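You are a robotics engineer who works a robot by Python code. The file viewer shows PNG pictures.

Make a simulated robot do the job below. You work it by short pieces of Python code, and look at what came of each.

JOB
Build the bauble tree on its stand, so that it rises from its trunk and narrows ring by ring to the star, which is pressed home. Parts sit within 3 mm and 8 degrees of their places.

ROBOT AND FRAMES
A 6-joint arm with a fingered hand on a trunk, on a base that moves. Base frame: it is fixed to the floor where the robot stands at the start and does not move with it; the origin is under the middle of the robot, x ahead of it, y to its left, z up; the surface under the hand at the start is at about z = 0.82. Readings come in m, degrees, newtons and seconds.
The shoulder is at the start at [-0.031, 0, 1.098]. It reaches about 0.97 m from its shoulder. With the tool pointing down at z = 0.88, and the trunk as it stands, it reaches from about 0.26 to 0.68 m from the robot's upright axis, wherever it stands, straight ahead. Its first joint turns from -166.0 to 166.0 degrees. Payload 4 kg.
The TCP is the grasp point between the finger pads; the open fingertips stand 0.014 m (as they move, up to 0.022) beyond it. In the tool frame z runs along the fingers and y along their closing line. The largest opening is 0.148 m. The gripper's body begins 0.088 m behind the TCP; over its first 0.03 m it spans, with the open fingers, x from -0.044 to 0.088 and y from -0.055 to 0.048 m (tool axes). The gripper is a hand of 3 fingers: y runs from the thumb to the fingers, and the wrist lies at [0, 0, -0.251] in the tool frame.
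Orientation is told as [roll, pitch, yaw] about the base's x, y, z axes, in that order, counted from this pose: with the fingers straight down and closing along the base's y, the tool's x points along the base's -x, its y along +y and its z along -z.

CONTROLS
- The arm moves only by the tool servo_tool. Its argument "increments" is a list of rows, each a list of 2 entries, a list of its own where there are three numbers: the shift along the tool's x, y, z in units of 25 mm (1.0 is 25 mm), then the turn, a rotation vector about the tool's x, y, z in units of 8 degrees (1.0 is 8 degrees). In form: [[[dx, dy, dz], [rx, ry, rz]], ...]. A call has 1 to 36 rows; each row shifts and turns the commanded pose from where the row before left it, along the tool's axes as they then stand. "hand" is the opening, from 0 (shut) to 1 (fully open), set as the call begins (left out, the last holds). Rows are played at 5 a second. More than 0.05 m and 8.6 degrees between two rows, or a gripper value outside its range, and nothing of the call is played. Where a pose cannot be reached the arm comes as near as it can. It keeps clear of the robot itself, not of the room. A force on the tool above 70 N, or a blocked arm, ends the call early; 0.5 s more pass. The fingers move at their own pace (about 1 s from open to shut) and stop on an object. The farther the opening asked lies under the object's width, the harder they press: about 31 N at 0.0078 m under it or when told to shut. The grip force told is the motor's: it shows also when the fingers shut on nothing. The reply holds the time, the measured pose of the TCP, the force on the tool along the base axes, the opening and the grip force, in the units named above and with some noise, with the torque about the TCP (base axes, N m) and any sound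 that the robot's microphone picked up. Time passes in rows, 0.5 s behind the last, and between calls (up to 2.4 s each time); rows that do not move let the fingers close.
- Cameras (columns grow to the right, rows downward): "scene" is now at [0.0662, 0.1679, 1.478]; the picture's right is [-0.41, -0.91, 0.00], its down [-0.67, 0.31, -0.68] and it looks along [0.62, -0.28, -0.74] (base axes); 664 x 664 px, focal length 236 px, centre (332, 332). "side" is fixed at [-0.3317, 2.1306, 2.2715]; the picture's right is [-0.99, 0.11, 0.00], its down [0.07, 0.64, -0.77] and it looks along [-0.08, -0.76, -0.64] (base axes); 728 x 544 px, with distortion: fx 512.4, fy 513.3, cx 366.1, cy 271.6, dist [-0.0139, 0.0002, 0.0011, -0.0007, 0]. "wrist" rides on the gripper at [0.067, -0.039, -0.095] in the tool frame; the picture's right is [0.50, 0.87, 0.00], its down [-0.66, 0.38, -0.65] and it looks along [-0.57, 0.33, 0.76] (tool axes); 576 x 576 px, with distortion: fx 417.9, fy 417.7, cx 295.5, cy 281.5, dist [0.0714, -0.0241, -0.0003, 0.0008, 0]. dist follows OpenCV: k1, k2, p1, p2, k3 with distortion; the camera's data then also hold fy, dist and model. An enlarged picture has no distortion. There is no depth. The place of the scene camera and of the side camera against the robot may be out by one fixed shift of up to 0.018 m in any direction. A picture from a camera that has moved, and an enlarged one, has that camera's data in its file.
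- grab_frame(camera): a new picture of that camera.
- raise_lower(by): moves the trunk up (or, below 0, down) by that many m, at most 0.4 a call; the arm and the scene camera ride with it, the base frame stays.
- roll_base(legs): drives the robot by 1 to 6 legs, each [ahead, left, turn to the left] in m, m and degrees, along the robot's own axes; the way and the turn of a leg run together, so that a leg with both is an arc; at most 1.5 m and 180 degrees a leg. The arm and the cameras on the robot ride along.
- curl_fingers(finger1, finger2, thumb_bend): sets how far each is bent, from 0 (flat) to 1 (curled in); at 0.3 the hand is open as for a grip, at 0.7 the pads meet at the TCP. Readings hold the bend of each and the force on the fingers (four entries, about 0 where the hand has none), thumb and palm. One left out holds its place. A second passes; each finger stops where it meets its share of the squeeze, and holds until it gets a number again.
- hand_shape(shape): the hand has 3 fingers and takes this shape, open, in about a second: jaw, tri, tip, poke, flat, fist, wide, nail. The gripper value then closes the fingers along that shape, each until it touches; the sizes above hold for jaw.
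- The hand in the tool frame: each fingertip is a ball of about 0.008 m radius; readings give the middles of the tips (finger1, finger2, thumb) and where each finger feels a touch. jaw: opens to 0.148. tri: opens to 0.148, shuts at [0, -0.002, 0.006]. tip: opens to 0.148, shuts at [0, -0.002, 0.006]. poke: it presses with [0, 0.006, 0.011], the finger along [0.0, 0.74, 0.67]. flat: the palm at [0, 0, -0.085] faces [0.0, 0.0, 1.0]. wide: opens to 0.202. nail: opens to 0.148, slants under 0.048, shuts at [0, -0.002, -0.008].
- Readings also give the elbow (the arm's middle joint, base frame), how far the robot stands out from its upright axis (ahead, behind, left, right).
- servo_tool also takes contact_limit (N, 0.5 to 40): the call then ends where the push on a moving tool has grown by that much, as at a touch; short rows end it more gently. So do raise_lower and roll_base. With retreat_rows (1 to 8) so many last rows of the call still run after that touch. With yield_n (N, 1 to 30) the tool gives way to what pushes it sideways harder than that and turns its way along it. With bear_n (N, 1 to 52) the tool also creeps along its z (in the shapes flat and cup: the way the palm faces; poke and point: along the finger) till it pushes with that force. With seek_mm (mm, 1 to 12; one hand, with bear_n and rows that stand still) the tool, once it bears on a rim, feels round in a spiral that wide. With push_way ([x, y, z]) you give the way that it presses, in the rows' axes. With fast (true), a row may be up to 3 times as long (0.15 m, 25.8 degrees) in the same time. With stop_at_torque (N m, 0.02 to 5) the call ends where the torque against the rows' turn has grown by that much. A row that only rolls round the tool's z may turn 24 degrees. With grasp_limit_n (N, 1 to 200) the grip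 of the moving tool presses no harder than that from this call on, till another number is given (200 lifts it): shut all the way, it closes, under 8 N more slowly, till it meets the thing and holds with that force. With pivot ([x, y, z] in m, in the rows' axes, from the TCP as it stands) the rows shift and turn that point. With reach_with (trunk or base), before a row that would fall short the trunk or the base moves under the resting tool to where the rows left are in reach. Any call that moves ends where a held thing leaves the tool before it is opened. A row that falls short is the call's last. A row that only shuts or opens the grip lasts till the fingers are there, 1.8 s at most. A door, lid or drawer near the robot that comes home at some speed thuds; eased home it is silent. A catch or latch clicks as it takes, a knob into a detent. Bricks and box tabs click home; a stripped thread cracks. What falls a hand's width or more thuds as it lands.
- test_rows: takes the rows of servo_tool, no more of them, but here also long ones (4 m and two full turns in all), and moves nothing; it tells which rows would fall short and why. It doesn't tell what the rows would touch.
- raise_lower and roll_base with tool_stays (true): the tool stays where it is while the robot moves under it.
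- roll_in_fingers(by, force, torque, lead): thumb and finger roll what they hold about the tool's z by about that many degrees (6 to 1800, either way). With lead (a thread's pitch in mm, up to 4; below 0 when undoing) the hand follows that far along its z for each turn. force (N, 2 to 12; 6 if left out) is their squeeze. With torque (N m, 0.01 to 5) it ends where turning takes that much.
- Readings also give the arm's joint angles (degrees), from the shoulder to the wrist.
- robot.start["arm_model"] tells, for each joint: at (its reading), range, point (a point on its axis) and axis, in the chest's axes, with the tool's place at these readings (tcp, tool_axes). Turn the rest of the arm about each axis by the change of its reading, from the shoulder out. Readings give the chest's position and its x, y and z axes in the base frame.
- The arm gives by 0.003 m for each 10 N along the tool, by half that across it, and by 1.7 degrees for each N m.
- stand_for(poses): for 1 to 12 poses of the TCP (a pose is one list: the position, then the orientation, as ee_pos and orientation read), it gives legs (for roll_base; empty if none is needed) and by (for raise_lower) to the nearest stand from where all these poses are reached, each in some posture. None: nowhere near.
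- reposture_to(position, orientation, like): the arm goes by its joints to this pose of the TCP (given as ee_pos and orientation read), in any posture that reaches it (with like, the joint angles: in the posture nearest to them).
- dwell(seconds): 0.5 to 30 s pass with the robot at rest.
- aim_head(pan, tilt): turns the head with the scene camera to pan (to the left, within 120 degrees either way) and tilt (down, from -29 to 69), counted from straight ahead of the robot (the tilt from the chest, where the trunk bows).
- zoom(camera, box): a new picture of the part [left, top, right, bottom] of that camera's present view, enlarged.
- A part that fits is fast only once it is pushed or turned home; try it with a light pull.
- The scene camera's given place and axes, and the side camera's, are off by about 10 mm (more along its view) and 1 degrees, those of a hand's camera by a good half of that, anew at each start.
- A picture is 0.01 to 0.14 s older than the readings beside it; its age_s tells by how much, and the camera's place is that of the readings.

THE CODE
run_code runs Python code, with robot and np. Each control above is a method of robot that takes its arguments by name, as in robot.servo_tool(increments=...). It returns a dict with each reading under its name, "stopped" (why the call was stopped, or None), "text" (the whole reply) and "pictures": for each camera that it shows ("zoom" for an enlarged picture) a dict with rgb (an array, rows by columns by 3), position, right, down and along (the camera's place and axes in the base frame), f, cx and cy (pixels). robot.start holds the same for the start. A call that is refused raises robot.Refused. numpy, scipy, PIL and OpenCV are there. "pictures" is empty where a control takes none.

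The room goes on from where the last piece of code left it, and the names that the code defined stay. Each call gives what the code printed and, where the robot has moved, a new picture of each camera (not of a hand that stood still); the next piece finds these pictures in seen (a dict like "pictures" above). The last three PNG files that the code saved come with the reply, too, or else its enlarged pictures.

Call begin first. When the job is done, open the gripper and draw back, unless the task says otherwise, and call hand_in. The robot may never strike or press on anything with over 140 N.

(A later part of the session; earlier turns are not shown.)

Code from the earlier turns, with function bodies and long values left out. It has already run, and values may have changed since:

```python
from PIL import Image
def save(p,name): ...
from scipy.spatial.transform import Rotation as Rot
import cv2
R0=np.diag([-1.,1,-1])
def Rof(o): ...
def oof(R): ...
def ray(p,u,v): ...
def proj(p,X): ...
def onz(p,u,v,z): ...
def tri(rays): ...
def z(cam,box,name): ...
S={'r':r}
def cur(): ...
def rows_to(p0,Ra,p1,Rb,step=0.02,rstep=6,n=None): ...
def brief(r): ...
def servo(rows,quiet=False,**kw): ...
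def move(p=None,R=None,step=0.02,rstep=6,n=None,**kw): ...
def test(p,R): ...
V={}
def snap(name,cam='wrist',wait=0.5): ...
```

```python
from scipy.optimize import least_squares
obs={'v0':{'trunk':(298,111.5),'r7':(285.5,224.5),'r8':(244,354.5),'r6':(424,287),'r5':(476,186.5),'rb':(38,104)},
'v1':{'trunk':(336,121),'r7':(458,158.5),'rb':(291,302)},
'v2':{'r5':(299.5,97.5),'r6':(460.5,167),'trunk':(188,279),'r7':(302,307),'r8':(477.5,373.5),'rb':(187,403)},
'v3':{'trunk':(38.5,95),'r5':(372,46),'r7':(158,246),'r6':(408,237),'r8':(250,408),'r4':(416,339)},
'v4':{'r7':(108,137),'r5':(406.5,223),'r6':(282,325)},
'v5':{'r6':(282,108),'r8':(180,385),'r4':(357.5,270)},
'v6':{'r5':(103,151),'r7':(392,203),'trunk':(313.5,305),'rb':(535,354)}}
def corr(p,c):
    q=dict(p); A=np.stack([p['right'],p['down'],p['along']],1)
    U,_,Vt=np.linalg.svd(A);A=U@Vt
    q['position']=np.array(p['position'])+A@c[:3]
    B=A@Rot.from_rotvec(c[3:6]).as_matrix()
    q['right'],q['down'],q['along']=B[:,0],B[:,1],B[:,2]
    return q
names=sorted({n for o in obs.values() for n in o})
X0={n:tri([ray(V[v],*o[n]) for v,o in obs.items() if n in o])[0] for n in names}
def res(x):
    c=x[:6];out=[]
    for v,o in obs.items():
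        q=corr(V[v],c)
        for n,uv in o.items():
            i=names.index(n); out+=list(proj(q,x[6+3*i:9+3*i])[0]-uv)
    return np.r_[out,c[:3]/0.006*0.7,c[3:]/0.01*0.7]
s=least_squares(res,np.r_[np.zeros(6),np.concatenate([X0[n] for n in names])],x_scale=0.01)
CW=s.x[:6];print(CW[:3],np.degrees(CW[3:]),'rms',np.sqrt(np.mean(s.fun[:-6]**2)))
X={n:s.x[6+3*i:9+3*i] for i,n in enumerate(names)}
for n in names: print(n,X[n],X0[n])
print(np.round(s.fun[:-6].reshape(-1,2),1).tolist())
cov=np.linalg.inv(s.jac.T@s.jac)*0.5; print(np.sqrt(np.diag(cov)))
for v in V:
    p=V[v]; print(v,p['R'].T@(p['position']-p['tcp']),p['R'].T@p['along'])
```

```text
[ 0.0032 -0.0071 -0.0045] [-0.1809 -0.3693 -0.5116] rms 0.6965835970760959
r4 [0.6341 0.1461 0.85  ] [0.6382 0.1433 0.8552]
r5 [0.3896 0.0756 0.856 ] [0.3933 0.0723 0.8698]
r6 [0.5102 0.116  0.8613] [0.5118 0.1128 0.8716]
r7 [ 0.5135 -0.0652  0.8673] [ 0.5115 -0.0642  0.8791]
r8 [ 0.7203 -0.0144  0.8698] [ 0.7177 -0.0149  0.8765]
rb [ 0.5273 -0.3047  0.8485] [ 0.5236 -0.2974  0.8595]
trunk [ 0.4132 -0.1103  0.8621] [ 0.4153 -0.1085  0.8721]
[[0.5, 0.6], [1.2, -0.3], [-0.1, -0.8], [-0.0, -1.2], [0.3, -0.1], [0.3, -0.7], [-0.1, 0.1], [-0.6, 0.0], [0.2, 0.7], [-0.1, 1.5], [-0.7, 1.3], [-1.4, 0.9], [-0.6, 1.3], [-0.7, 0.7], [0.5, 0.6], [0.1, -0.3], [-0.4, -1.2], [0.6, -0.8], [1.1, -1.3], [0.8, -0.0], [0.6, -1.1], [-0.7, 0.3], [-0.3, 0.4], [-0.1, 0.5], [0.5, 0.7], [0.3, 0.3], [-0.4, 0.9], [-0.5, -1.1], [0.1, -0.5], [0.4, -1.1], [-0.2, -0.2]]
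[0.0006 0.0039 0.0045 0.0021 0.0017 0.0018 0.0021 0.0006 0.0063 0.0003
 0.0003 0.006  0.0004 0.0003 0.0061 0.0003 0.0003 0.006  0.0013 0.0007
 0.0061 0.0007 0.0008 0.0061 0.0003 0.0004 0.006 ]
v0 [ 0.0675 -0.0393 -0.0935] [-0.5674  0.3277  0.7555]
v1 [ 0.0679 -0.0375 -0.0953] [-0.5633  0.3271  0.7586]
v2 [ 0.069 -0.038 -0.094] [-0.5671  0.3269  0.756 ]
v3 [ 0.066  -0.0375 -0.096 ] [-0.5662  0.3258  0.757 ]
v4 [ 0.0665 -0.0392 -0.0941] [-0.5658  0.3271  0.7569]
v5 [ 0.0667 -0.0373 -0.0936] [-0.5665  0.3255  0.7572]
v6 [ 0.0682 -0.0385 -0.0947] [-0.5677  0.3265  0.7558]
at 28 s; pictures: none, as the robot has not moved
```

```python
move([0.36,0.08,1.08],[0,0,-60])
Z=[[[0,0,0],[0,0,0]]]
for h in [0.9,0.8,0.7,0.6,0.5,0.4,0.3,0.2,0.1,0.0]:
    r=servo(Z*2,hand=h,quiet=True); print(h,r['opening'],r['bend'],r['fingertips'])
r=servo(Z*4,hand=1,quiet=True)
for b in [0.0,0.1,0.2,0.3,0.4,0.5,0.6,0.7,0.8,0.9,1.0]:
    r=robot.curl_fingers(thumb_bend=b); print('thumb',b,r['bend'],r['fingertips'])
S['r']=r
z('scene',[270,270,400,400],'h1'); z('side',[120,120,220,220],'h2')
```

```text
t 31.3 pos [0.3605, 0.0813, 1.0785] ori [0.5, -0.1, -60.3] F [0.5, -0.1, 0.0] T [0.0, -0.02, 0.02] open 0.1479 gf 0.0 stop None
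   >> joints allow a turn about the tool's z of: [180.0, -150.0]
0.9 0.1269 [0.37, 0.37, 0.36] [[0.0593, 0.0344, 0.0071], [-0.0592, 0.034, 0.0077], [0.0003, -0.0709, 0.0066]]
0.8 0.1111 [0.38, 0.38, 0.4] [[0.0582, 0.0328, 0.0055], [-0.058, 0.0334, 0.0053], [0.0004, -0.0666, 0.0062]]
0.7 0.1013 [0.43, 0.43, 0.43] [[0.0515, 0.0291, 0.0066], [-0.0512, 0.0287, 0.006], [-0.0001, -0.0605, 0.0057]]
0.6 0.0878 [0.46, 0.46, 0.46] [[0.0442, 0.0263, 0.0057], [-0.0443, 0.0262, 0.0056], [0.0005, -0.0521, 0.0061]]
0.5 0.074 [0.5, 0.5, 0.5] [[0.0388, 0.0225, 0.0059], [-0.0386, 0.0218, 0.0054], [0.0004, -0.0449, 0.0058]]
0.4 0.0587 [0.54, 0.54, 0.54] [[0.0325, 0.0194, 0.0058], [-0.032, 0.0191, 0.0059], [0.0004, -0.0369, 0.0062]]
0.3 0.044 [0.58, 0.58, 0.58] [[0.0257, 0.015, 0.0057], [-0.026, 0.015, 0.0063], [-0.0007, -0.0298, 0.0062]]
0.2 0.0275 [0.63, 0.63, 0.62] [[0.0176, 0.0113, 0.0063], [-0.0179, 0.0106, 0.0063], [-0.0007, -0.0219, 0.006]]
0.1 0.0141 [0.69, 0.69, 0.66] [[0.0098, 0.0063, 0.004], [-0.0101, 0.0056, 0.0036], [0.0004, -0.0127, 0.0046]]
0.0 0.0 [0.71, 0.71, 0.7] [[0.0048, 0.0031, 0.0057], [-0.0052, 0.0035, 0.0063], [0.0001, -0.0056, 0.0059]]
thumb 0.0 [0.3, 0.3, 0.0] [[0.0707, 0.0405, 0.0054], [-0.0707, 0.0409, 0.0059], [-0.0001, -0.1108, -0.0137]]
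thumb 0.1 [0.3, 0.3, 0.12] [[0.0707, 0.0405, 0.0054], [-0.0707, 0.0409, 0.0059], [0.0001, -0.1041, -0.0071]]
thumb 0.2 [0.3, 0.3, 0.15] [[0.0707, 0.0405, 0.0054], [-0.0707, 0.0409, 0.0059], [-0.0004, -0.0937, 0.0002]]
thumb 0.3 [0.3, 0.3, 0.29] [[0.0707, 0.0405, 0.0054], [-0.0707, 0.0409, 0.0059], [-0.0002, -0.0822, 0.0061]]
thumb 0.4 [0.3, 0.3, 0.34] [[0.0707, 0.0405, 0.0054], [-0.0707, 0.0409, 0.0059], [0.0, -0.0685, 0.007]]
thumb 0.5 [0.3, 0.3, 0.44] [[0.0707, 0.0405, 0.0054], [-0.0707, 0.0409, 0.0059], [-0.0004, -0.0424, 0.0054]]
thumb 0.6 [0.3, 0.3, 0.6] [[0.0707, 0.0405, 0.0054], [-0.0707, 0.0409, 0.0059], [0.0, -0.0263, 0.0057]]
thumb 0.7 [0.3, 0.3, 0.7] [[0.0707, 0.0405, 0.0054], [-0.0707, 0.0409, 0.0059], [-0.0006, -0.0085, 0.0053]]
thumb 0.8 [0.3, 0.3, 0.8] [[0.0707, 0.0405, 0.0054], [-0.0707, 0.0409, 0.0059], [0.0006, 0.0085, -0.006]]
thumb 0.9 [0.3, 0.3, 0.95] [[0.0707, 0.0405, 0.0054], [-0.0707, 0.0409, 0.0059], [-0.0004, 0.0209, -0.0212]]
thumb 1.0 [0.3, 0.3, 1.0] [[0.0707, 0.0405, 0.0054], [-0.0707, 0.0409, 0.0059], [-0.0001, 0.0281, -0.0398]]
at 58 s; pictures: scene, wrist, side, h1.png, h2.png
```

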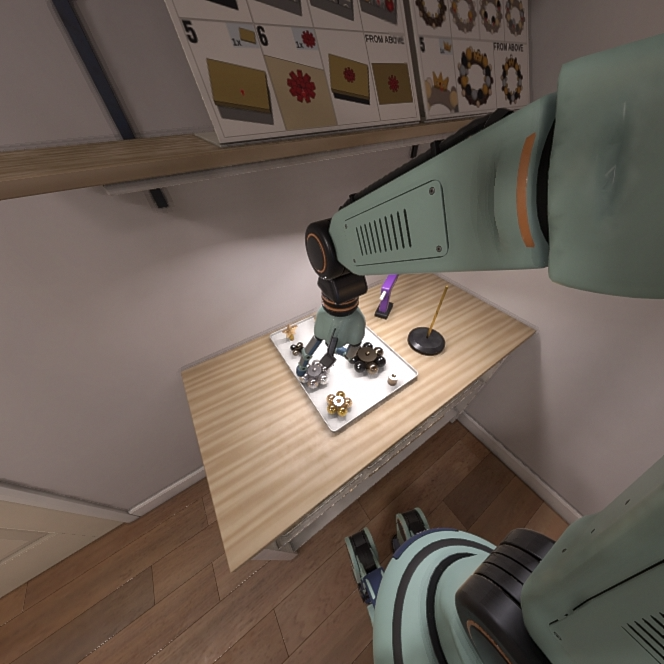

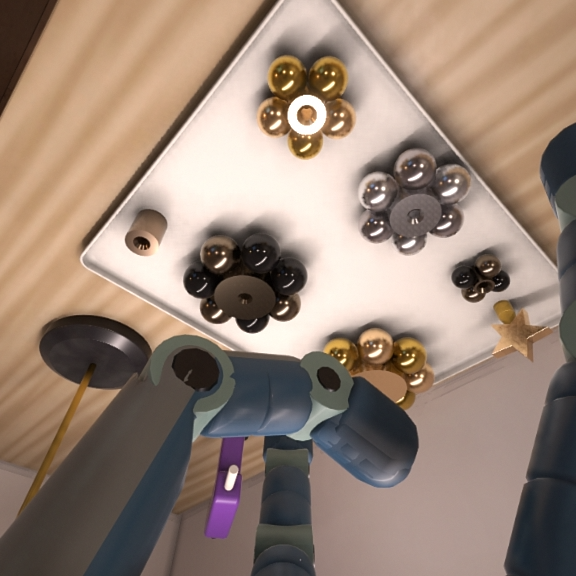

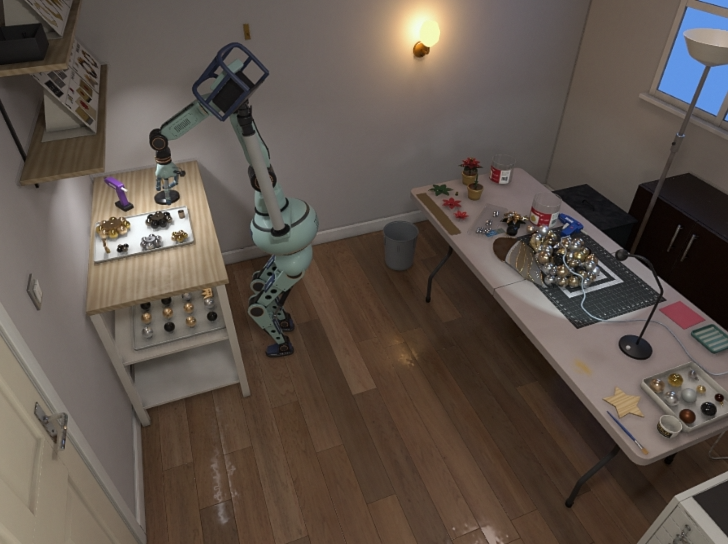

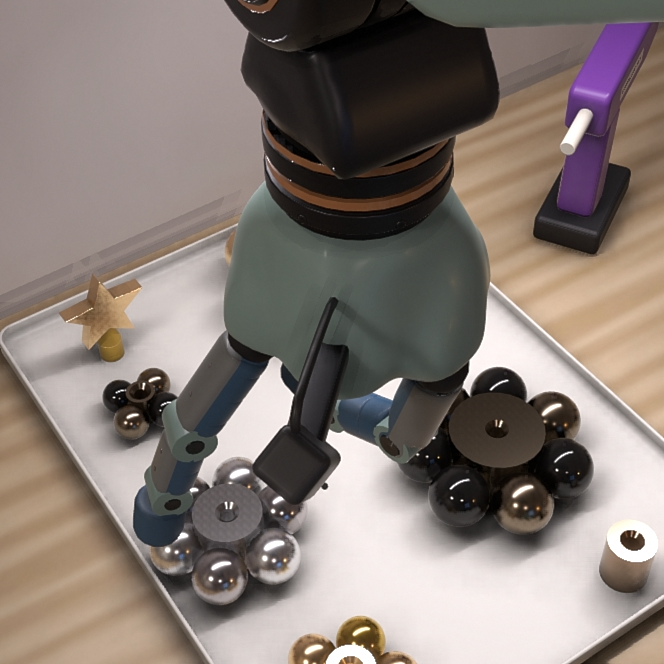

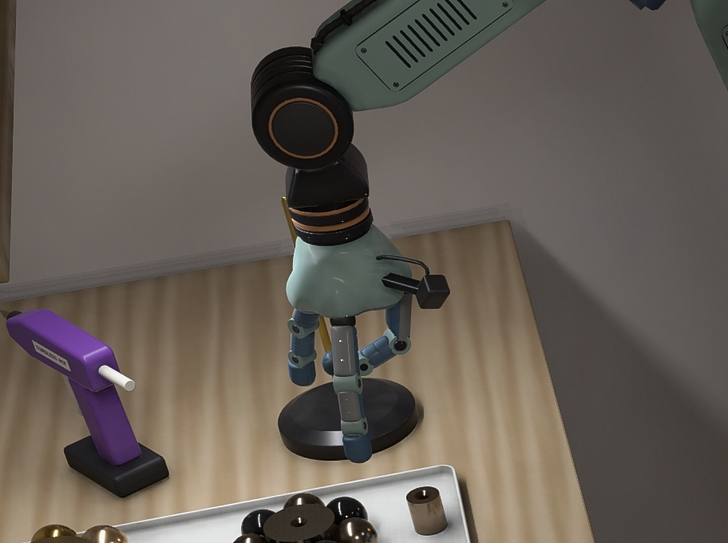

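```python
def Rt(az,tilt):
    # tool +y points (horizontally) to azimuth az; fingers lean towards az by tilt
    return Rot.from_euler('z',az-90,degrees=True).as_matrix()@Rot.from_euler('x',tilt,degrees=True).as_matrix()@R0
print(Rt(0,30))
r=servo(Z*5,hand=1,quiet=True)
print(test([0.44,-0.12,1.10],Rt(-15,25)))
move([0.44,-0.12,1.10],Rt(-15,25)); snap('v7')
print(test([0.46,-0.22,1.12],Rt(-30,25)))
move([0.46,-0.22,1.12],Rt(-30,25)); snap('v8')
print(S['r']['joint angles'])
```

```text
[[-0.     0.866  0.5  ]
 [ 1.     0.     0.   ]
 [ 0.     0.5   -0.866]]
every row is in reach
fingertips at the last pose, as now bent (base frame): [[0.497, -0.062, 1.115], [0.46, -0.199, 1.115], [0.371, -0.102, 1.063]]
t 61.5 pos [0.4395, -0.1226, 1.1015] ori [24.8, -0.3, -105.2] F [0.6, -0.2, -0.4] T [-0.01, -0.01, 0.02] open 0.148 gf 0.0 stop None
   >> joints allow a turn about the tool's z of: [170.0, -170.0]
every row is in reach
fingertips at the last pose, as now bent (base frame): [[0.53, -0.176, 1.133], [0.459, -0.299, 1.133], [0.398, -0.182, 1.081]]
t 63.5 pos [0.4591, -0.2185, 1.1198] ori [24.8, 0.4, -119.7] F [-0.2, 0.0, -0.7] T [0.03, -0.01, 0.0] open 0.148 gf 0.1 stop None
   >> joints allow a turn about the tool's z of: [160.0, -170.0]
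[25.0, 1.9, 0.0, 105.1, 2.5, 40.1, 4.2]
at 64 s; pictures: scene, wrist, side, v7.png, v8.png
```

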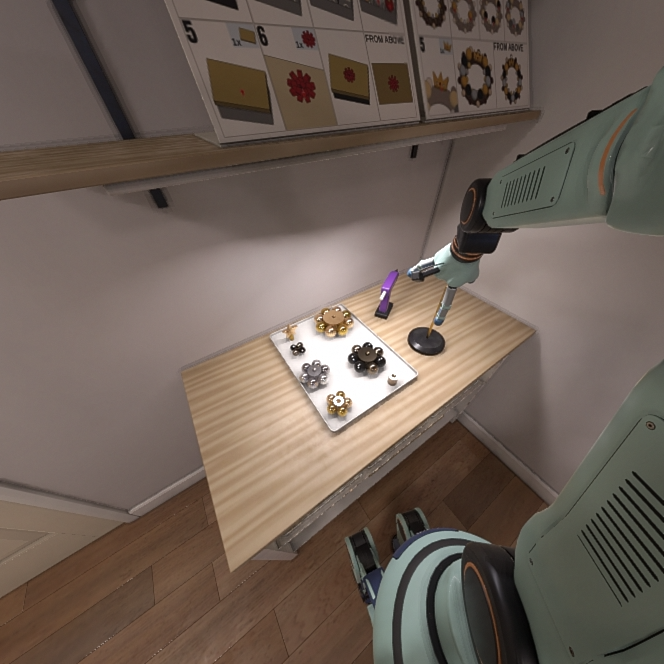

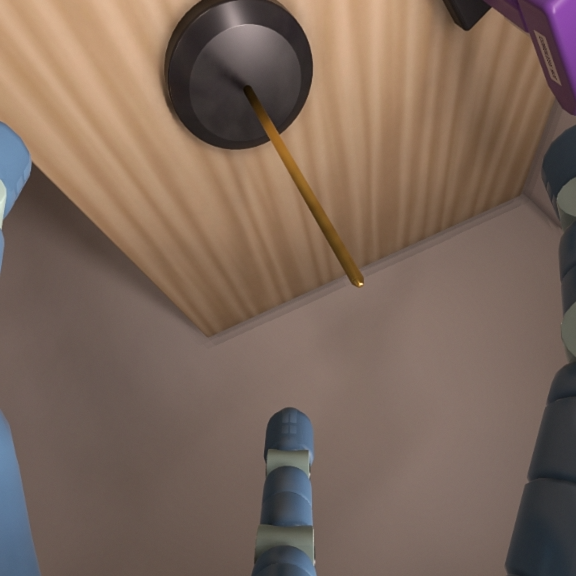

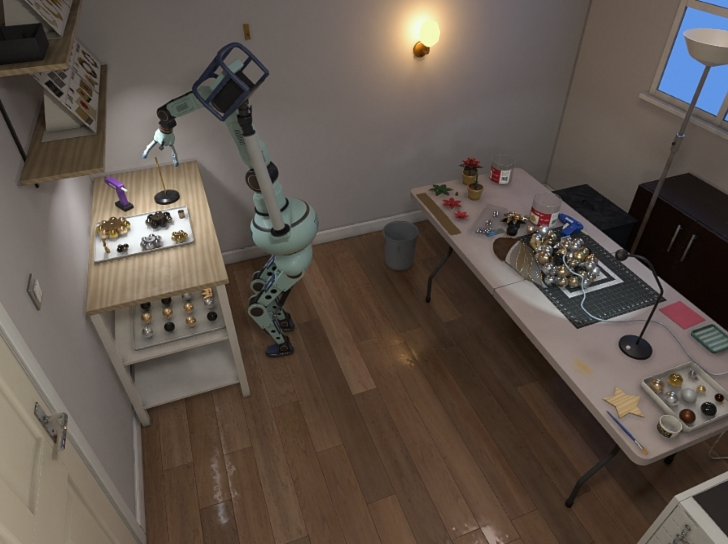

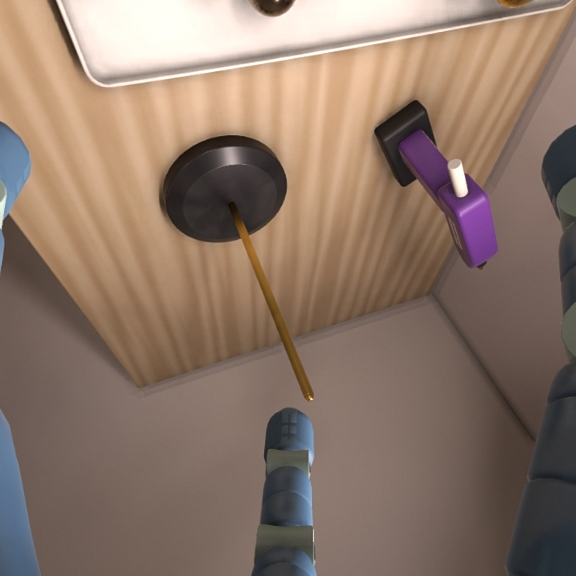

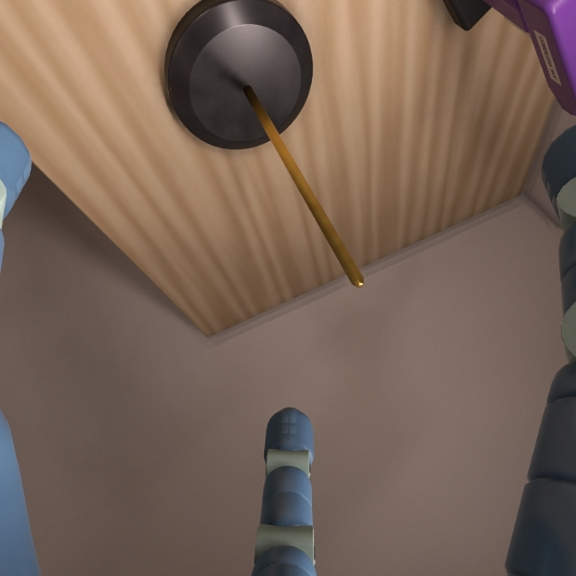

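```python
move([0.43,-0.30,1.14],Rt(35,25)); snap('v9')
move([0.44,-0.05,1.10],Rt(20,-10)); 
move([0.46,0.06,1.03],Rt(30,-20)); snap('v10')
move([0.50,0.10,0.99],Rt(30,35)); snap('v11')
print(S['r']['joint angles'])
```

```text
t 66.6 pos [0.4298, -0.3016, 1.1402] ori [25.4, -0.3, -55.4] F [0.1, 0.2, -0.1] T [0.01, 0.01, 0.06] open 0.148 gf 0.2 stop None
   >> joints allow a turn about the tool's z of: [260.0, -80.0]
t 70.1 pos [0.4392, -0.0483, 1.1017] ori [-10.0, 0.0, -69.8] F [0.0, 0.7, -0.2] T [0.0, 0.0, 0.02] open 0.148 gf 0.0 stop None
   >> joints allow a turn about the tool's z of: [190.0, -140.0]
t 71.9 pos [0.4601, 0.0597, 1.0307] ori [-19.9, 0.0, -59.8] F [0.2, 0.1, -0.6] T [0.02, -0.01, -0.01] open 0.148 gf 0.0 stop None
   >> joints allow a turn about the tool's z of: [190.0, -150.0]
t 75.1 pos [0.4984, 0.1008, 0.9883] ori [34.5, 0.2, -60.0] F [0.7, 0.0, -0.2] T [0.0, 0.0, 0.0] open 0.148 gf 0.1 stop None
   >> joints allow a turn about the tool's z of: [260.0, -90.0]
[-4.1, 10.5, 0.0, 121.4, 62.0, 15.9, -83.0]
at 76 s; pictures: scene, wrist, side, v9.png, v10.png, v11.png
```

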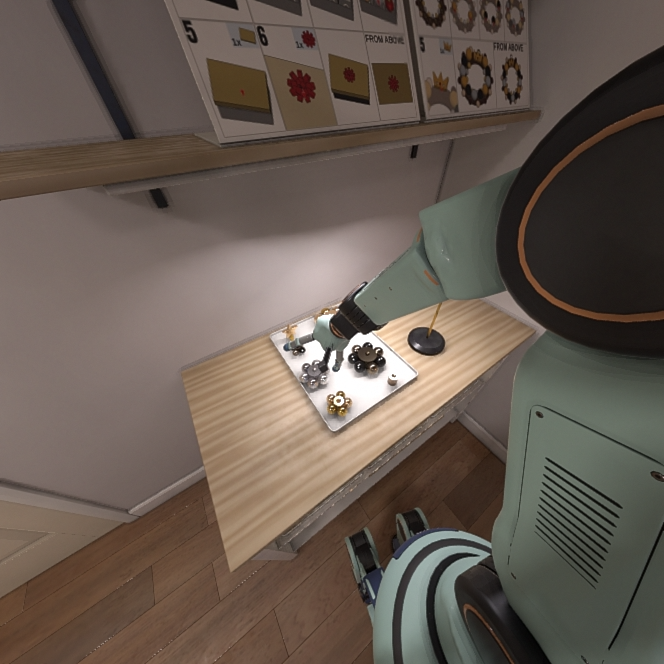

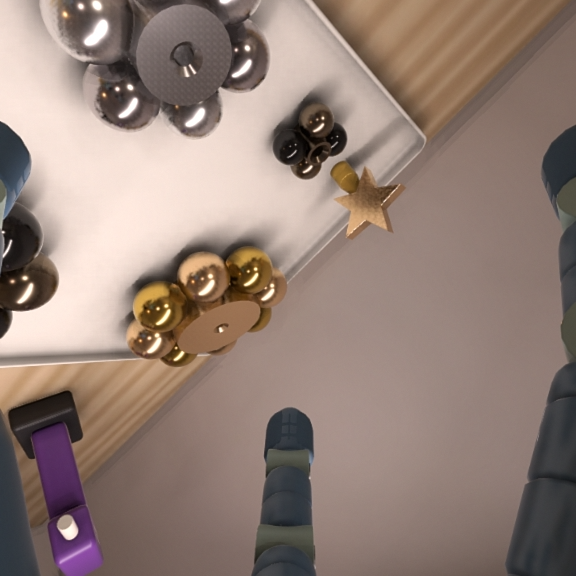

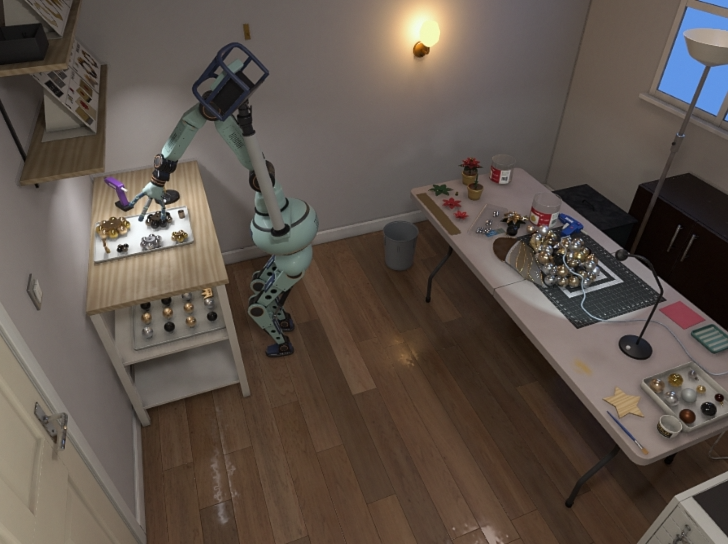

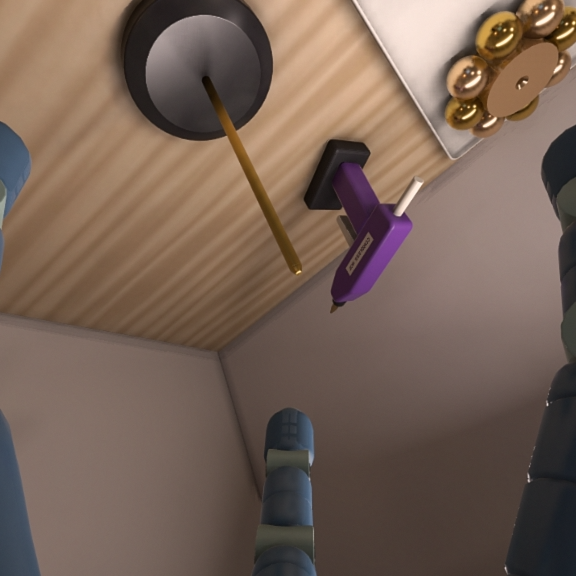

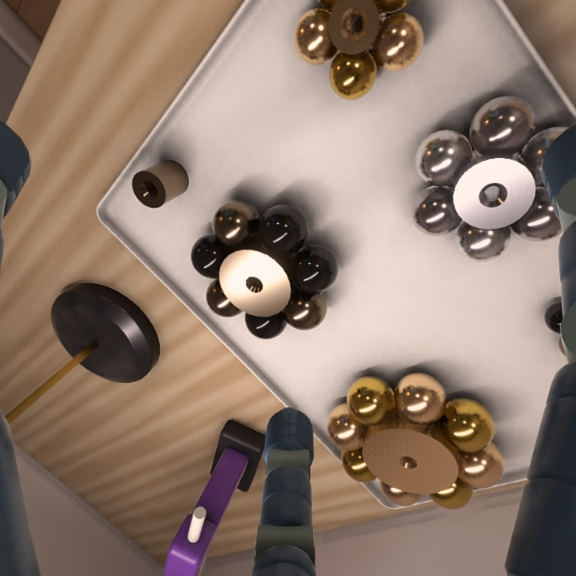

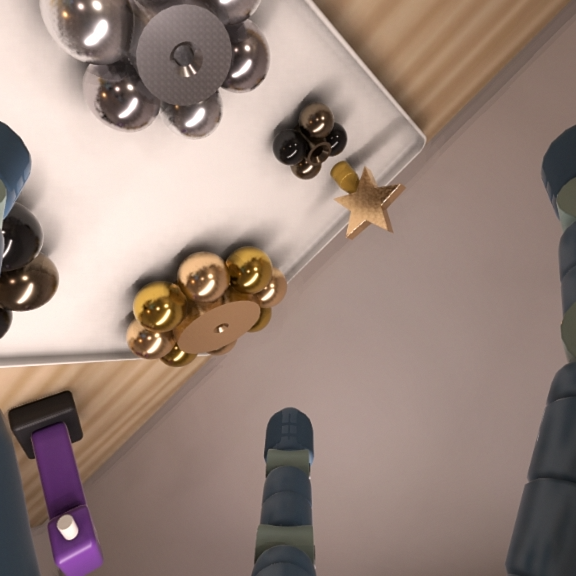

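```python
obs['v7']={'rb':(232,204),'rt':(311,400)}
obs['v8']={'rb':(247.5,88),'rt':(361,286.5)}
obs['v9']={'rb':(205.5,78),'rt':(299.5,274),'r8':(522,83)}
obs['v10']={'r5':(354,23),'trunk':(148.5,188.5),'r7':(254.5,284),'r6':(492.5,195),'r8':(408.5,463),'rb':(95,345)}
obs['v11']={'r6':(186,59),'r4':(319.5,153.5),'r8':(221,328.5)}
def bundle(obs,usetcp=False):
    names=sorted({n for o in obs.values() for n in o})
    X0={n:tri([ray(V[v],*o[n]) for v,o in obs.items() if n in o])[0] for n in names}
    W={}
    for v in obs:
        p=dict(V[v])
        if usetcp:
            p['position']=p['tcp']+p['R']@np.array([0.0673,-0.0386,-0.0945]); 
            p['right']=p['R']@Acam[:,0];p['down']=p['R']@Acam[:,1];p['along']=p['R']@Acam[:,2]
        W[v]=p
    def res(x):
        c=x[:6];out=[]
        for v,o in obs.items():
            q=corr(W[v],c)
            for n,uv in o.items():
                i=names.index(n); out+=list(proj(q,x[6+3*i:9+3*i])[0]-uv)
        return np.r_[out,c[:3]/0.006*0.7,c[3:]/0.01*0.7]
    s=least_squares(res,np.r_[np.zeros(6),np.concatenate([X0[n] for n in names])],x_scale=0.01)
    c=s.x[:6];print(c[:3],np.degrees(c[3:]),'rms',np.sqrt(np.mean(s.fun[:-6]**2)))
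    X={n:s.x[6+3*i:9+3*i] for i,n in enumerate(names)}
    for n in names: print(n,X[n])
    print(np.sqrt(np.diag(np.linalg.inv(s.jac.T@s.jac)*0.5))[:9])
    k=0
    for v,o in obs.items():
        print(v,np.round(s.fun[k:k+2*len(o)].reshape(-1,2),1).tolist());k+=2*len(o)
    return c,X
Acam=np.mean([V[v]['R'].T@np.stack([V[v]['right'],V[v]['down'],V[v]['along']],1) for v in V],0);print(Acam)
print(np.mean([V[v]['R'].T@(V[v]['position']-V[v]['tcp']) for v in V],0))
CW,X=bundle(obs); CW2,X2=bundle(obs,True)
```

```text
[[ 0.4994 -0.6559 -0.566 ]
 [ 0.8663  0.3778  0.3266]
 [-0.0005 -0.6534  0.757 ]]
[ 0.0675 -0.0384 -0.0944]
[ 0.0034 -0.0074 -0.0035] [-0.0815 -0.4222 -0.4317] rms 0.8909504745649508
r4 [0.6354 0.1467 0.8474]
r5 [0.3895 0.076  0.8546]
r6 [0.51   0.1159 0.8599]
r7 [ 0.5134 -0.0652  0.8656]
r8 [ 0.7204 -0.015   0.8677]
rb [ 0.5275 -0.3059  0.845 ]
rt [ 0.5287 -0.3085  1.0678]
trunk [ 0.4129 -0.1101  0.8603]
[0.0004 0.0006 0.0004 0.0014 0.0012 0.0009 0.0018 0.0004 0.0016]
v0 [[0.7, 0.3], [1.3, -0.4], [-0.2, -1.0], [0.2, -1.3], [0.6, -0.2], [0.2, -1.5]]
v1 [[-0.4, -0.5], [-0.8, -0.4], [-0.1, 0.3]]
v2 [[-0.0, 1.0], [-1.2, 0.9], [-1.3, 0.5], [-0.4, 1.1], [-0.9, 0.4], [0.8, -0.0]]
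v3 [[0.6, -0.8], [-0.2, -1.7], [0.8, -1.0], [0.9, -1.7], [0.6, -0.4], [1.0, -1.2]]
v4 [[-0.4, 0.1], [-0.1, 0.4], [0.1, 0.3]]
v5 [[-0.1, 0.1], [0.1, -0.1], [0.6, 0.9]]
v6 [[-1.1, -1.3], [-0.1, -1.1], [0.1, -1.5], [-0.2, -1.6]]
v7 [[-0.7, -0.6], [0.1, 0.6]]
v8 [[-0.3, 2.0], [0.6, 0.0]]
v9 [[2.5, 0.7], [-0.4, -0.8], [0.2, -0.4]]
v10 [[-0.6, 1.5], [-0.9, 2.3], [-1.1, 1.7], [0.9, 0.9], [0.4, 1.7], [-0.7, -0.2]]
v11 [[0.4, 0.3], [-1.0, 0.7], [-0.5, -0.3]]
[ 0.0027 -0.0073 -0.0035] [ 0.1123 -0.2544 -0.6397] rms 0.6770163383309198
r4 [0.6346 0.1475 0.8455]
r5 [0.3879 0.0755 0.8534]
r6 [0.5089 0.1159 0.8588]
r7 [ 0.5132 -0.0655  0.8637]
r8 [ 0.7196 -0.0141  0.8667]
rb [ 0.5282 -0.3068  0.8432]
rt [ 0.5281 -0.3077  1.0682]
trunk [ 0.4121 -0.1111  0.8587]
[0.0004 0.0006 0.0004 0.0014 0.0012 0.0009 0.0018 0.0004 0.0017]
v0 [[-0.5, -0.2], [0.4, -0.4], [-0.5, -0.2], [-0.6, -0.9], [-0.4, -0.4], [-0.3, -1.1]]
v1 [[0.3, -0.3], [0.4, -0.1], [0.9, 0.7]]
v2 [[0.2, -0.4], [-0.7, 0.3], [-1.6, -0.4], [-0.1, 0.5], [-0.7, 0.6], [0.6, 0.2]]
v3 [[0.4, 0.7], [-0.1, 0.8], [0.8, 0.8], [0.7, 0.9], [0.2, 1.7], [0.6, 0.8]]
v4 [[0.0, -0.8], [-0.0, -0.3], [-0.1, 0.1]]
v5 [[1.2, 0.1], [1.2, -0.6], [1.2, -0.1]]
v6 [[-0.6, -0.1], [0.1, -0.2], [-0.2, -0.2], [-0.6, -0.0]]
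v7 [[0.4, -0.3], [1.1, 1.9]]
v8 [[0.4, 0.6], [0.3, -0.7]]
v9 [[1.0, 0.4], [-0.9, -1.3], [0.1, -0.3]]
v10 [[-0.5, -0.2], [-0.1, 0.2], [-0.5, -0.3], [0.1, -1.0], [-0.1, -0.3], [-0.2, -1.6]]
v11 [[-0.6, 0.6], [-1.8, 0.4], [-0.9, -0.0]]
at 76 s; pictures: none, as the robot has not moved
```

```python
U,_,Vt=np.linalg.svd(Acam);Ac=U@Vt
CAMP=np.array([0.0673,-0.0386,-0.0945])+Ac@CW2[:3]; CAMR=Ac@Rot.from_rotvec(CW2[3:]).as_matrix()
print(CAMP,CAMR)
X=X2
def cal(p,tcp=None,R=None):
    q=dict(p); tcp=p['tcp'] if tcp is None else tcp; R=p['R'] if R is None else R
    q['position']=tcp+R@CAMP; B=R@CAMR; q['right'],q['down'],q['along']=B[:,0],B[:,1],B[:,2]; return q
balls={'r7':{'v3':[(150,171),(208,196),(226,242),(200,274),(149,274),(103,242),(101,194)],'v6':[(366,127),(430,126),(460,174),(433,226),(378,243),(331,226),(324,174)]},
'r6':{'v3':[(382,188),(433,184),(455,217),(425,255),(381,259),(358,228)],'v5':[(233,43),(299,22),(345,76),(326,141),(272,158),(224,114)]},
'r8':{'v10':[(370,401),(419,398),(467,426),(479,463),(450,487),(364,462),(351,425)],'v5':[(114,350),(142,325),(197,322),(241,346),(248,380),(220,401),(128,386)]},
'r5':{'v6':[(104,101),(147,137),(136,175),(90,167),(64,122)],'v2':[(312,48),(335,89),(310,126),(273,113),(269,64)]},
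'r4':{'v5':[(336,249),(369,241),(377,269),(342,276)],'v11':[(316,121),(331,138),(307,164),(290,147)]}}
G={}
for n,d in balls.items():
    N=int(n[1]); c=X[n]
    def model(x): 
        a=x[0]+2*np.pi*np.arange(N)/N; return np.stack([c[0]+x[1]*np.cos(a),c[1]+x[1]*np.sin(a),np.full(N,x[2])],1)
    def res(x):
        out=[]
        for v,l in d.items():
            q=cal(V[v]); off=np.array(obs[v][n])-proj(q,c)[0]; uv=proj(q,model(x))+off
            for p in l: e=uv-p; out+=list(e[np.argmin((e**2).sum(1))])
        return out
    best=min((least_squares(res,[a,{8:.052,7:.042,6:.033,5:.024,4:.014}[N],0.84],x_scale=[1,.01,.01]) for a in np.linspace(0,2*np.pi/N,6)),key=lambda s:s.cost)
    a,Rp,zc=best.x; a%=2*np.pi/N
    G[n]=dict(N=N,a=a,Rp=Rp,zc=zc,rb=Rp*np.sin(np.pi/N))
    print(n,'ang',np.degrees(a),'Rp',Rp,'zc',zc,'rb touching',Rp*np.sin(np.pi/N),'top',c[2],'rms',np.sqrt(np.mean(best.fun**2)))
# hub radii
for n,v,pts in [('r8','v10',[(364,450),(458,471),(408,428),(408,493)]),('r7','v6',[(345,208),(440,195),(392,160),(392,241)]),('r6','v5',[(240,104),(325,108),(282,62),(282,151)]),('r5','v3',[(346,50),(398,42),(374,16),(370,76)]),('trunk','v3',[(11,85),(68,95),(38,66),(48,122)]),('r4','v5',[(345,271),(371,268)])]:
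    q=cal(V[v]); c=onz(q,*obs[v][n],X[n][2]); print(n,[round(np.linalg.norm(onz(q,*p,X[n][2])-c),4) for p in pts])
```

```text
[ 0.0754 -0.0401 -0.0924] [[ 0.5042 -0.6515 -0.5669]
 [ 0.8635  0.3881  0.3221]
 [ 0.0102 -0.6519  0.7582]]
r7 ang 24.971246921384015 Rp 0.04782059899680915 zc 0.8442722570706421 rb touching 0.0207485802995769 top 0.8637385327468358 rms 1.1411283700044963
r6 ang 36.36174882605882 Rp 0.03548451601805976 zc 0.8410266419687695 rb touching 0.017742258009029878 top 0.8587946403825538 rms 1.4228357013308155
r8 ang 16.23340036685323 Rp 0.05932672257124182 zc 0.8463678252192076 rb touching 0.022703353824534266 top 0.8666667801128733 rms 1.6042741639579732
r5 ang 40.970565757760646 Rp 0.026056160580632405 zc 0.8394368446064964 rb touching 0.015315426920660211 top 0.8534244952204649 rms 1.5437555513266088
r4 ang 52.902821449917944 Rp 0.01832233944284967 zc 0.8330156227980887 rb touching 0.01295585046724075 top 0.8455250260800276 rms 0.8139115893192352
r8 [np.float64(0.0397), np.float64(0.0406), np.float64(0.0431), np.float64(0.0408)]
r7 [np.float64(0.031), np.float64(0.0306), np.float64(0.0303), np.float64(0.031)]
r6 [np.float64(0.0217), np.float64(0.0223), np.float64(0.0212), np.float64(0.0229)]
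r5 [np.float64(0.014), np.float64(0.0138), np.float64(0.0134), np.float64(0.0147)]
trunk [np.float64(0.0138), np.float64(0.0164), np.float64(0.0159), np.float64(0.015)]
r4 [np.float64(0.0091), np.float64(0.0098)]
at 76 s; pictures: none, as the robot has not moved
```

```python
from scipy.ndimage import map_coordinates,gaussian_filter
from scipy.optimize import minimize
def ring_pts(g,o,m=40):
    # visible contour points and outward neighbours of a ring, from camera at o
    N=g['N'];c=g['c'];P1=[];P2=[]
    t=np.linspace(0,2*np.pi,m,endpoint=False)
    B=[]
    if N:
        a=g['a']+2*np.pi*np.arange(N)/N; B=np.stack([c[0]+g['Rp']*np.cos(a),c[1]+g['Rp']*np.sin(a),np.full(N,g['zc'])],1)
        for b in B:
            d=b-o;L=np.linalg.norm(d);d/=L;e1=np.cross(d,[0,0,1.]);e1/=np.linalg.norm(e1);e2=np.cross(d,e1)
            rb=g['rb'];cc=b-d*rb*rb/L;rr=rb*np.sqrt(1-rb*rb/L/L);u=np.outer(np.cos(t),e1)+np.outer(np.sin(t),e2)
            P1.append(cc+rr*u);P2.append(cc+(rr+0.001)*u)
    t=np.linspace(0,2*np.pi,2*m,endpoint=False);u=np.stack([np.cos(t),np.sin(t),0*t],1)
    top=np.array([c[0],c[1],g['top']]);P1.append(top+g['rh']*u);P2.append(top+(g['rh']+.001)*u)
    P1=np.concatenate(P1);P2=np.concatenate(P2)
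    D=o-P1;D/=np.linalg.norm(D,axis=1)[:,None];vis=np.ones(len(P1),bool)
    for b in B:
        w=b-P1;s=(w*D).sum(1);dist=np.linalg.norm(w-s[:,None]*D,axis=1);vis&=~((s>0)&(dist<g['rb']-0.0004))
    for s in np.linspace(0.002,0.08,30):
        Q=P1+s*D; vis&=~((np.linalg.norm(Q[:,:2]-c[:2],axis=1)<g['rh']-0.0004)&(Q[:,2]<g['top']))
    return P1,P2,vis
def gray(p): return np.log(gaussian_filter(p['rgb'].astype(float),(0.7,0.7,0))+20)
GI={v:gray(V[v]) for v in V}
def edgefit(g,views,keys,iters=4,rng=4):
    g=dict(g); offs={v:np.array(obs[v][g['n']])-proj(cal(V[v]),[*g['c'][:2],g['top']])[0] for v in views}
    for it in range(iters):
        data=[]
        for v in views:
            q=cal(V[v]);P1,P2,vis=ring_pts(g,q['position']);u1=proj(q,P1)+offs[v];n=proj(q,P2)+offs[v]-u1;n/=np.linalg.norm(n,axis=1)[:,None]
            ss=np.arange(-rng,rng+.01,.25);S_=u1[:,None,:]+ss[None,:,None]*n[:,None,:]
            I=np.stack([map_coordinates(GI[v][...,k],[S_[...,1],S_[...,0]],order=1,mode='nearest') for k in range(3)],-1)
            gr=np.linalg.norm(np.gradient(I,axis=1),axis=2);j=gr.argmax(1)
            ok=vis&(gr.max(1)>0.04)&(j>0)&(j<len(ss)-1)&(u1.min(1)>5)&(u1.max(1)<570)
            data.append((v,q,ok,u1+ss[j][:,None]*n,n))
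        def res(x):
            h=dict(g);h.update(zip(keys,x[:len(keys)]));out=[]
            for i,(v,q,ok,tg,n) in enumerate(data):
                P1=ring_pts_fast(h,q['position']);o=x[len(keys)+2*i:len(keys)+2*i+2]
                out.append((((proj(q,P1)+o-tg)*n).sum(1))[ok]);out.append(o*0.7)
            return np.concatenate(out)
        s=least_squares(res,np.r_[[g[k] for k in keys],np.concatenate([offs[v] for v in views])],loss='soft_l1',f_scale=0.5,x_scale=np.r_[[0.05 if k=='a' else 0.001 for k in keys],np.ones(2*len(views))])
        g.update(zip(keys,s.x)); 
        for i,v in enumerate(views): offs[v]=s.x[len(keys)+2*i:len(keys)+2*i+2]
        rng=max(2,rng-1)
    return g,offs
def ring_pts_fast(g,o,m=40):
    N=g['N'];c=g['c'];P1=[];t=np.linspace(0,2*np.pi,m,endpoint=False)
    if N:
        a=g['a']+2*np.pi*np.arange(N)/N; B=np.stack([c[0]+g['Rp']*np.cos(a),c[1]+g['Rp']*np.sin(a),np.full(N,g['zc'])],1)
        for b in B:
            d=b-o;L=np.linalg.norm(d);d/=L;e1=np.cross(d,[0,0,1.]);e1/=np.linalg.norm(e1);e2=np.cross(d,e1)
            rb=g['rb'];P1.append(b-d*rb*rb/L+rb*np.sqrt(1-rb*rb/L/L)*(np.outer(np.cos(t),e1)+np.outer(np.sin(t),e2)))
    t=np.linspace(0,2*np.pi,2*m,endpoint=False);P1.append(np.array([c[0],c[1],g['top']])+g['rh']*np.stack([np.cos(t),np.sin(t),0*t],1))
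    return np.concatenate(P1)
tiles=[]
for n,rh,views in [('r8',.0405,['v0','v2','v5','v10','v11']),('r7',.0307,['v0','v1','v2','v3','v6','v10']),('r6',.022,['v0','v2','v3','v4','v5','v11']),('r5',.014,['v0','v2','v3','v4','v6']),('r4',.0093,['v3','v5','v11'])]:
    g=dict(G[n],n=n,c=X[n].copy(),top=X[n][2],rh=rh); g['rb']*=0.96
    g,offs=edgefit(g,views,['a','Rp','zc','rb','top','rh']); G[n]=g
    print(n,'ang %.1f'%np.degrees(g['a']),{k:round(float(g[k]),4) for k in ['Rp','zc','rb','top','rh']},'floor %.4f'%(g['zc']-g['rb']))
    for v in views[-2:]:
        q=cal(V[v]);P1,_,vis=ring_pts(g,q['position']);uv=proj(q,P1)+offs[v];c=(uv.min(0)+uv.max(0))/2;h=(uv.max(0)-uv.min(0)).max()/2+10
        k=300/(2*h);M=np.array([[k,0,150-k*c[0]],[0,k,150-k*c[1]]]);im=cv2.warpAffine(V[v]['rgb'].astype(np.uint8),M,(300,300),flags=cv2.INTER_CUBIC)
        for p in uv[vis]: cv2.circle(im,tuple(np.round((p-c)*k+150).astype(int)),1,(0,255,0),-1)
        tiles.append(im)
Image.fromarray(np.concatenate([np.concatenate(tiles[0::2],1),np.concatenate(tiles[1::2],1)],0)).save('fit.png')
```

```text
r8 ang 16.3 {'Rp': 0.0571, 'zc': 0.8441, 'rb': 0.0213, 'top': 0.8666, 'rh': 0.0412} floor 0.8227
r7 ang 25.1 {'Rp': 0.0456, 'zc': 0.8443, 'rb': 0.0189, 'top': 0.8646, 'rh': 0.0313} floor 0.8254
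r6 ang 36.0 {'Rp': 0.0344, 'zc': 0.8423, 'rb': 0.0169, 'top': 0.8607, 'rh': 0.0219} floor 0.8254
r5 ang 40.8 {'Rp': 0.025, 'zc': 0.8382, 'rb': 0.0144, 'top': 0.8545, 'rh': 0.0145} floor 0.8238
r4 ang 52.1 {'Rp': 0.0171, 'zc': 0.8326, 'rb': 0.0121, 'top': 0.8467, 'rh': 0.0082} floor 0.8206
at 76 s; pictures: fit.png
```

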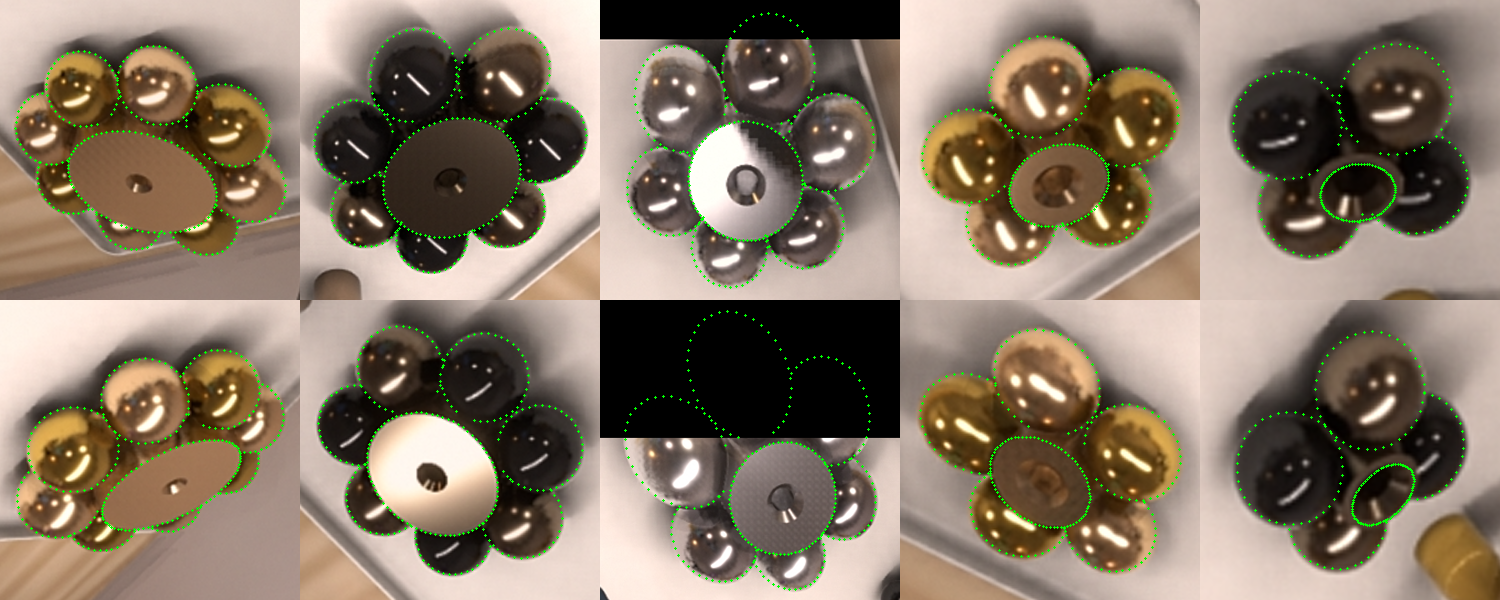

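```python
AM=robot.start['arm_model'];q0=np.array(AM['at']);PT=np.array(AM['point']);AX=np.array(AM['axis']);RG=np.array(AM['range'])
def fk(q,ch=None):
    r=S['r'];cp,ca=(np.array(r['chest position']),np.array(r['chest axes']).T) if ch is None else ch
    R=np.eye(3);t=np.zeros(3);pts=[]
    for i in range(7):
        pts.append(cp+ca@(R@PT[i]+t))
        if i==2: continue
        Ri=Rot.from_rotvec(AX[i]/np.linalg.norm(AX[i])*np.radians(q[i]-q0[i])).as_matrix()
        t=t+R@(PT[i]-Ri@PT[i]);R=R@Ri
    return cp+ca@(R@np.array(AM['tcp'])+t),ca@R@np.array(AM['tool_axes']).T,np.array(pts)
p,R,pts=fk(S['r']['joint angles']);print(p,cur()[0],oof(R),S['r']['orientation'],pts,S['r']['elbow'])
def ik(p,R,qs=None):
    qs=np.array(S['r']['joint angles'] if qs is None else qs,float);idx=[0,1,3,4,5,6]
    def f(x):
        q=qs.copy();q[idx]=x;a,b,_=fk(q);return np.r_[(a-p)*10,Rot.from_matrix(b@R.T).as_rotvec()]
    s=least_squares(f,np.clip(qs[idx],RG[idx,0]+.1,RG[idx,1]-.1),bounds=(RG[idx,0],RG[idx,1]));q=qs.copy();q[idx]=s.x
    return q,np.linalg.norm(s.fun)
qn=[10,20,0,100,0,45,-30]
for nm,p,t,azs in [('trunk',[.412,-.1,.85],28,[-15,-45,-60,-75,-90]),('rodlow',[.528,-.3,.87],28,[-15,-30,-45,-60,-75,-90]),('rodhigh',[.528,-.3,1.12],28,[-15,-30,-45,-60,-75,-90]),('r8',[.68,-.014,.85],12,[-51,-6,39]),('rodlow',[.49,-.29,.9],12,[-6,-30,-51])]:
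    for az in azs:
        q,e=ik(np.array(p),Rt(az,t),qn);print(nm,az,np.round(q),round(e,3),'wrist',fk(q)[2][5])
C={v:cal(V[v]) for v in V}
print('tray FR',tri([ray(C['v1'],272,181),ray(C['v2'],147,308),ray(C['v10'],99,212),ray(C['v6'],362,337),ray(C['v0'],210,41),ray(C['v7'],98,83)]))
print('tray BR',tri([ray(C['v0'],177,361),ray(C['v9'],452,158),ray(C['v10'],388,505)]))
print('tray BL',tri([ray(C['v3'],479,390),ray(C['v5'],466,338),ray(C['v11'],424,141)]))
print('tray FL',tri([ray(C['v0'],556,131),ray(C['v4'],518,208)]))
print('table BR',tri([ray(C['v1'],386,473),ray(C['v7'],432,294),ray(C['v8'],524,195),ray(C['v9'],218,351)]))
print('table FR',tri([ray(C['v1'],92,408),ray(C['v7'],140,388),ray(C['v8'],211,338)]))
print('wall',onz(C['v5'],22,466,.82),onz(C['v5'],560,322,.82),onz(C['v11'],576,0,.82))
print('gun stick',tri([ray(C['v1'],480,373),ray(C['v7'],455,163),ray(C['v9'],418,181),ray(C['v0'],108,337)]))
```

```text
[0.4991 0.0984 0.9895] [0.4984 0.1009 0.9883] [ 34.57     0.2891 -60.115 ] [34.5, 0.3, -60.0] [[-0.0566 -0.0012  0.9334]
 [-0.0308 -0.0012  1.0989]
 [ 0.0064  0.0003  1.2048]
 [ 0.129   0.0063  1.4395]
 [ 0.2282  0.014   1.3779]
 [ 0.3764  0.0266  1.196 ]
 [ 0.4106  0.0466  1.1384]] [0.1303, 0.0086, 1.4354]
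trunk -15 [ 12.  22.   0. 137.   0. -16.   4.] 0.0 wrist [ 0.2984 -0.0695  1.0713]
trunk -45 [   2.   23.    0.  132. -108.   19.  148.] 0.0 wrist [ 0.3287 -0.0167  1.0713]
trunk -60 [ -0.  25.   0. 128. -83.  24. 139.] 0.0 wrist [0.3531 0.002  1.0713]
trunk -75 [ -2.  27.   0. 123. -64.  31. 136.] 0.0 wrist [0.3815 0.0137 1.0713]
trunk -90 [ -2.  30.   0. 117. -51.  38. 137.] 0.0 wrist [0.412  0.0177 1.0713]
rodlow -15 [ 31.  35.   0. 100.  52.  15. -63.] 0.0 wrist [ 0.4143 -0.2696  1.0913]
rodlow -30 [ 28.  35.   0. 101.  18.   8. -13.] 0.0 wrist [ 0.4261 -0.2412  1.0913]
rodlow -45 [ 25.  35.   0. 100. -31.  12.  50.] 0.0 wrist [ 0.4448 -0.2168  1.0913]
rodlow -60 [ 22.  37.   0.  96. -41.  22.  76.] 0.0 wrist [ 0.4692 -0.198   1.0913]
rodlow -75 [ 19.  39.   0.  91. -40.  32.  89.] 0.0 wrist [ 0.4976 -0.1863  1.0913]
rodlow -90 [ 18.  42.   0.  84. -37.  43.  99.] 0.0 wrist [ 0.528  -0.1823  1.0913]
rodhigh -15 [ 34.  16.   0.  87.  19.  44. -28.] 0.0 wrist [ 0.4144 -0.2696  1.3413]
rodhigh -30 [30. 15.  0. 88.  6. 41. -2.] 0.0 wrist [ 0.4261 -0.2412  1.3413]
rodhigh -45 [26. 16.  0. 87. -8. 43. 24.] 0.0 wrist [ 0.4448 -0.2168  1.3413]
rodhigh -60 [ 23.  18.   0.  83. -17.  50.  46.] 0.0 wrist [ 0.4692 -0.1981  1.3413]
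rodhigh -75 [ 21.  21.   0.  77. -23.  58.  64.] 0.0 wrist [ 0.4976 -0.1863  1.3413]
rodhigh -90 [ 19.  26.   0.  69. -25.  69.  79.] 0.0 wrist [ 0.528  -0.1823  1.3413]
r8 -51 [ -2.  56.   0.  53. -12.  56.  60.] 0.0 wrist [0.6472 0.0265 1.0952]
r8 -6 [ 1. 52.  0. 61. -1. 46.  6.] 0.0 wrist [ 0.6282 -0.0086  1.0952]
r8 39 [  4.  55.   0.  56.  11.  52. -49.] 0.0 wrist [ 0.6396 -0.0468  1.0952]
rodlow -6 [ 32.  33.   0.  93.  17.  36. -38.] 0.0 wrist [ 0.4382 -0.2846  1.1452]
rodlow -30 [30. 32.  0. 94.  7. 34. -5.] 0.0 wrist [ 0.4449 -0.264   1.1452]
rodlow -51 [28. 33.  0. 93. -1. 35. 25.] 0.0 wrist [ 0.4572 -0.2495  1.1452]
tray FR (array([ 0.4094, -0.1976,  0.8336]), [np.float64(0.003089359990954892), np.float64(0.0012281204874997787), np.float64(0.0005392407277936196), np.float64(0.002635016562433213), np.float64(0.0010451190823558504), np.float64(0.002464030886133138)])
tray BR (array([ 0.8235, -0.0792,  0.8304]), [np.float64(0.0024578609739256195), np.float64(0.0018255773504170048), np.float64(0.000721937965858422)])
tray BL (array([0.74  , 0.2379, 0.8281]), [np.float64(0.0019349863192519691), np.float64(0.003066405984380618), np.float64(0.0011379586943610362)])
tray FL (array([0.3171, 0.1152, 0.8301]), [np.float64(0.0026177106720436747), np.float64(0.0026177106720437016)])
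table BR (array([ 1.0165, -0.5838,  0.8068]), [np.float64(0.0042068964723607155), np.float64(0.0027959945683494252), np.float64(0.003600135027473677), np.float64(0.0021081441557683355)])
table FR (array([ 0.4523, -0.7506,  0.8082]), [np.float64(0.002777575476966976), np.float64(0.0010279084403428999), np.float64(0.0019643053747335063)])
wall [ 0.9122 -0.3065  0.82  ] [0.7438 0.3167 0.82  ] [0.7223 0.3914 0.82  ]
gun stick (array([ 0.6699, -0.1788,  0.9475]), [np.float64(0.0008899710148922172), np.float64(0.0012423756418739505), np.float64(0.001548171465188552), np.float64(0.0022581624854674082)])
at 76 s; pictures: none, as the robot has not moved
```

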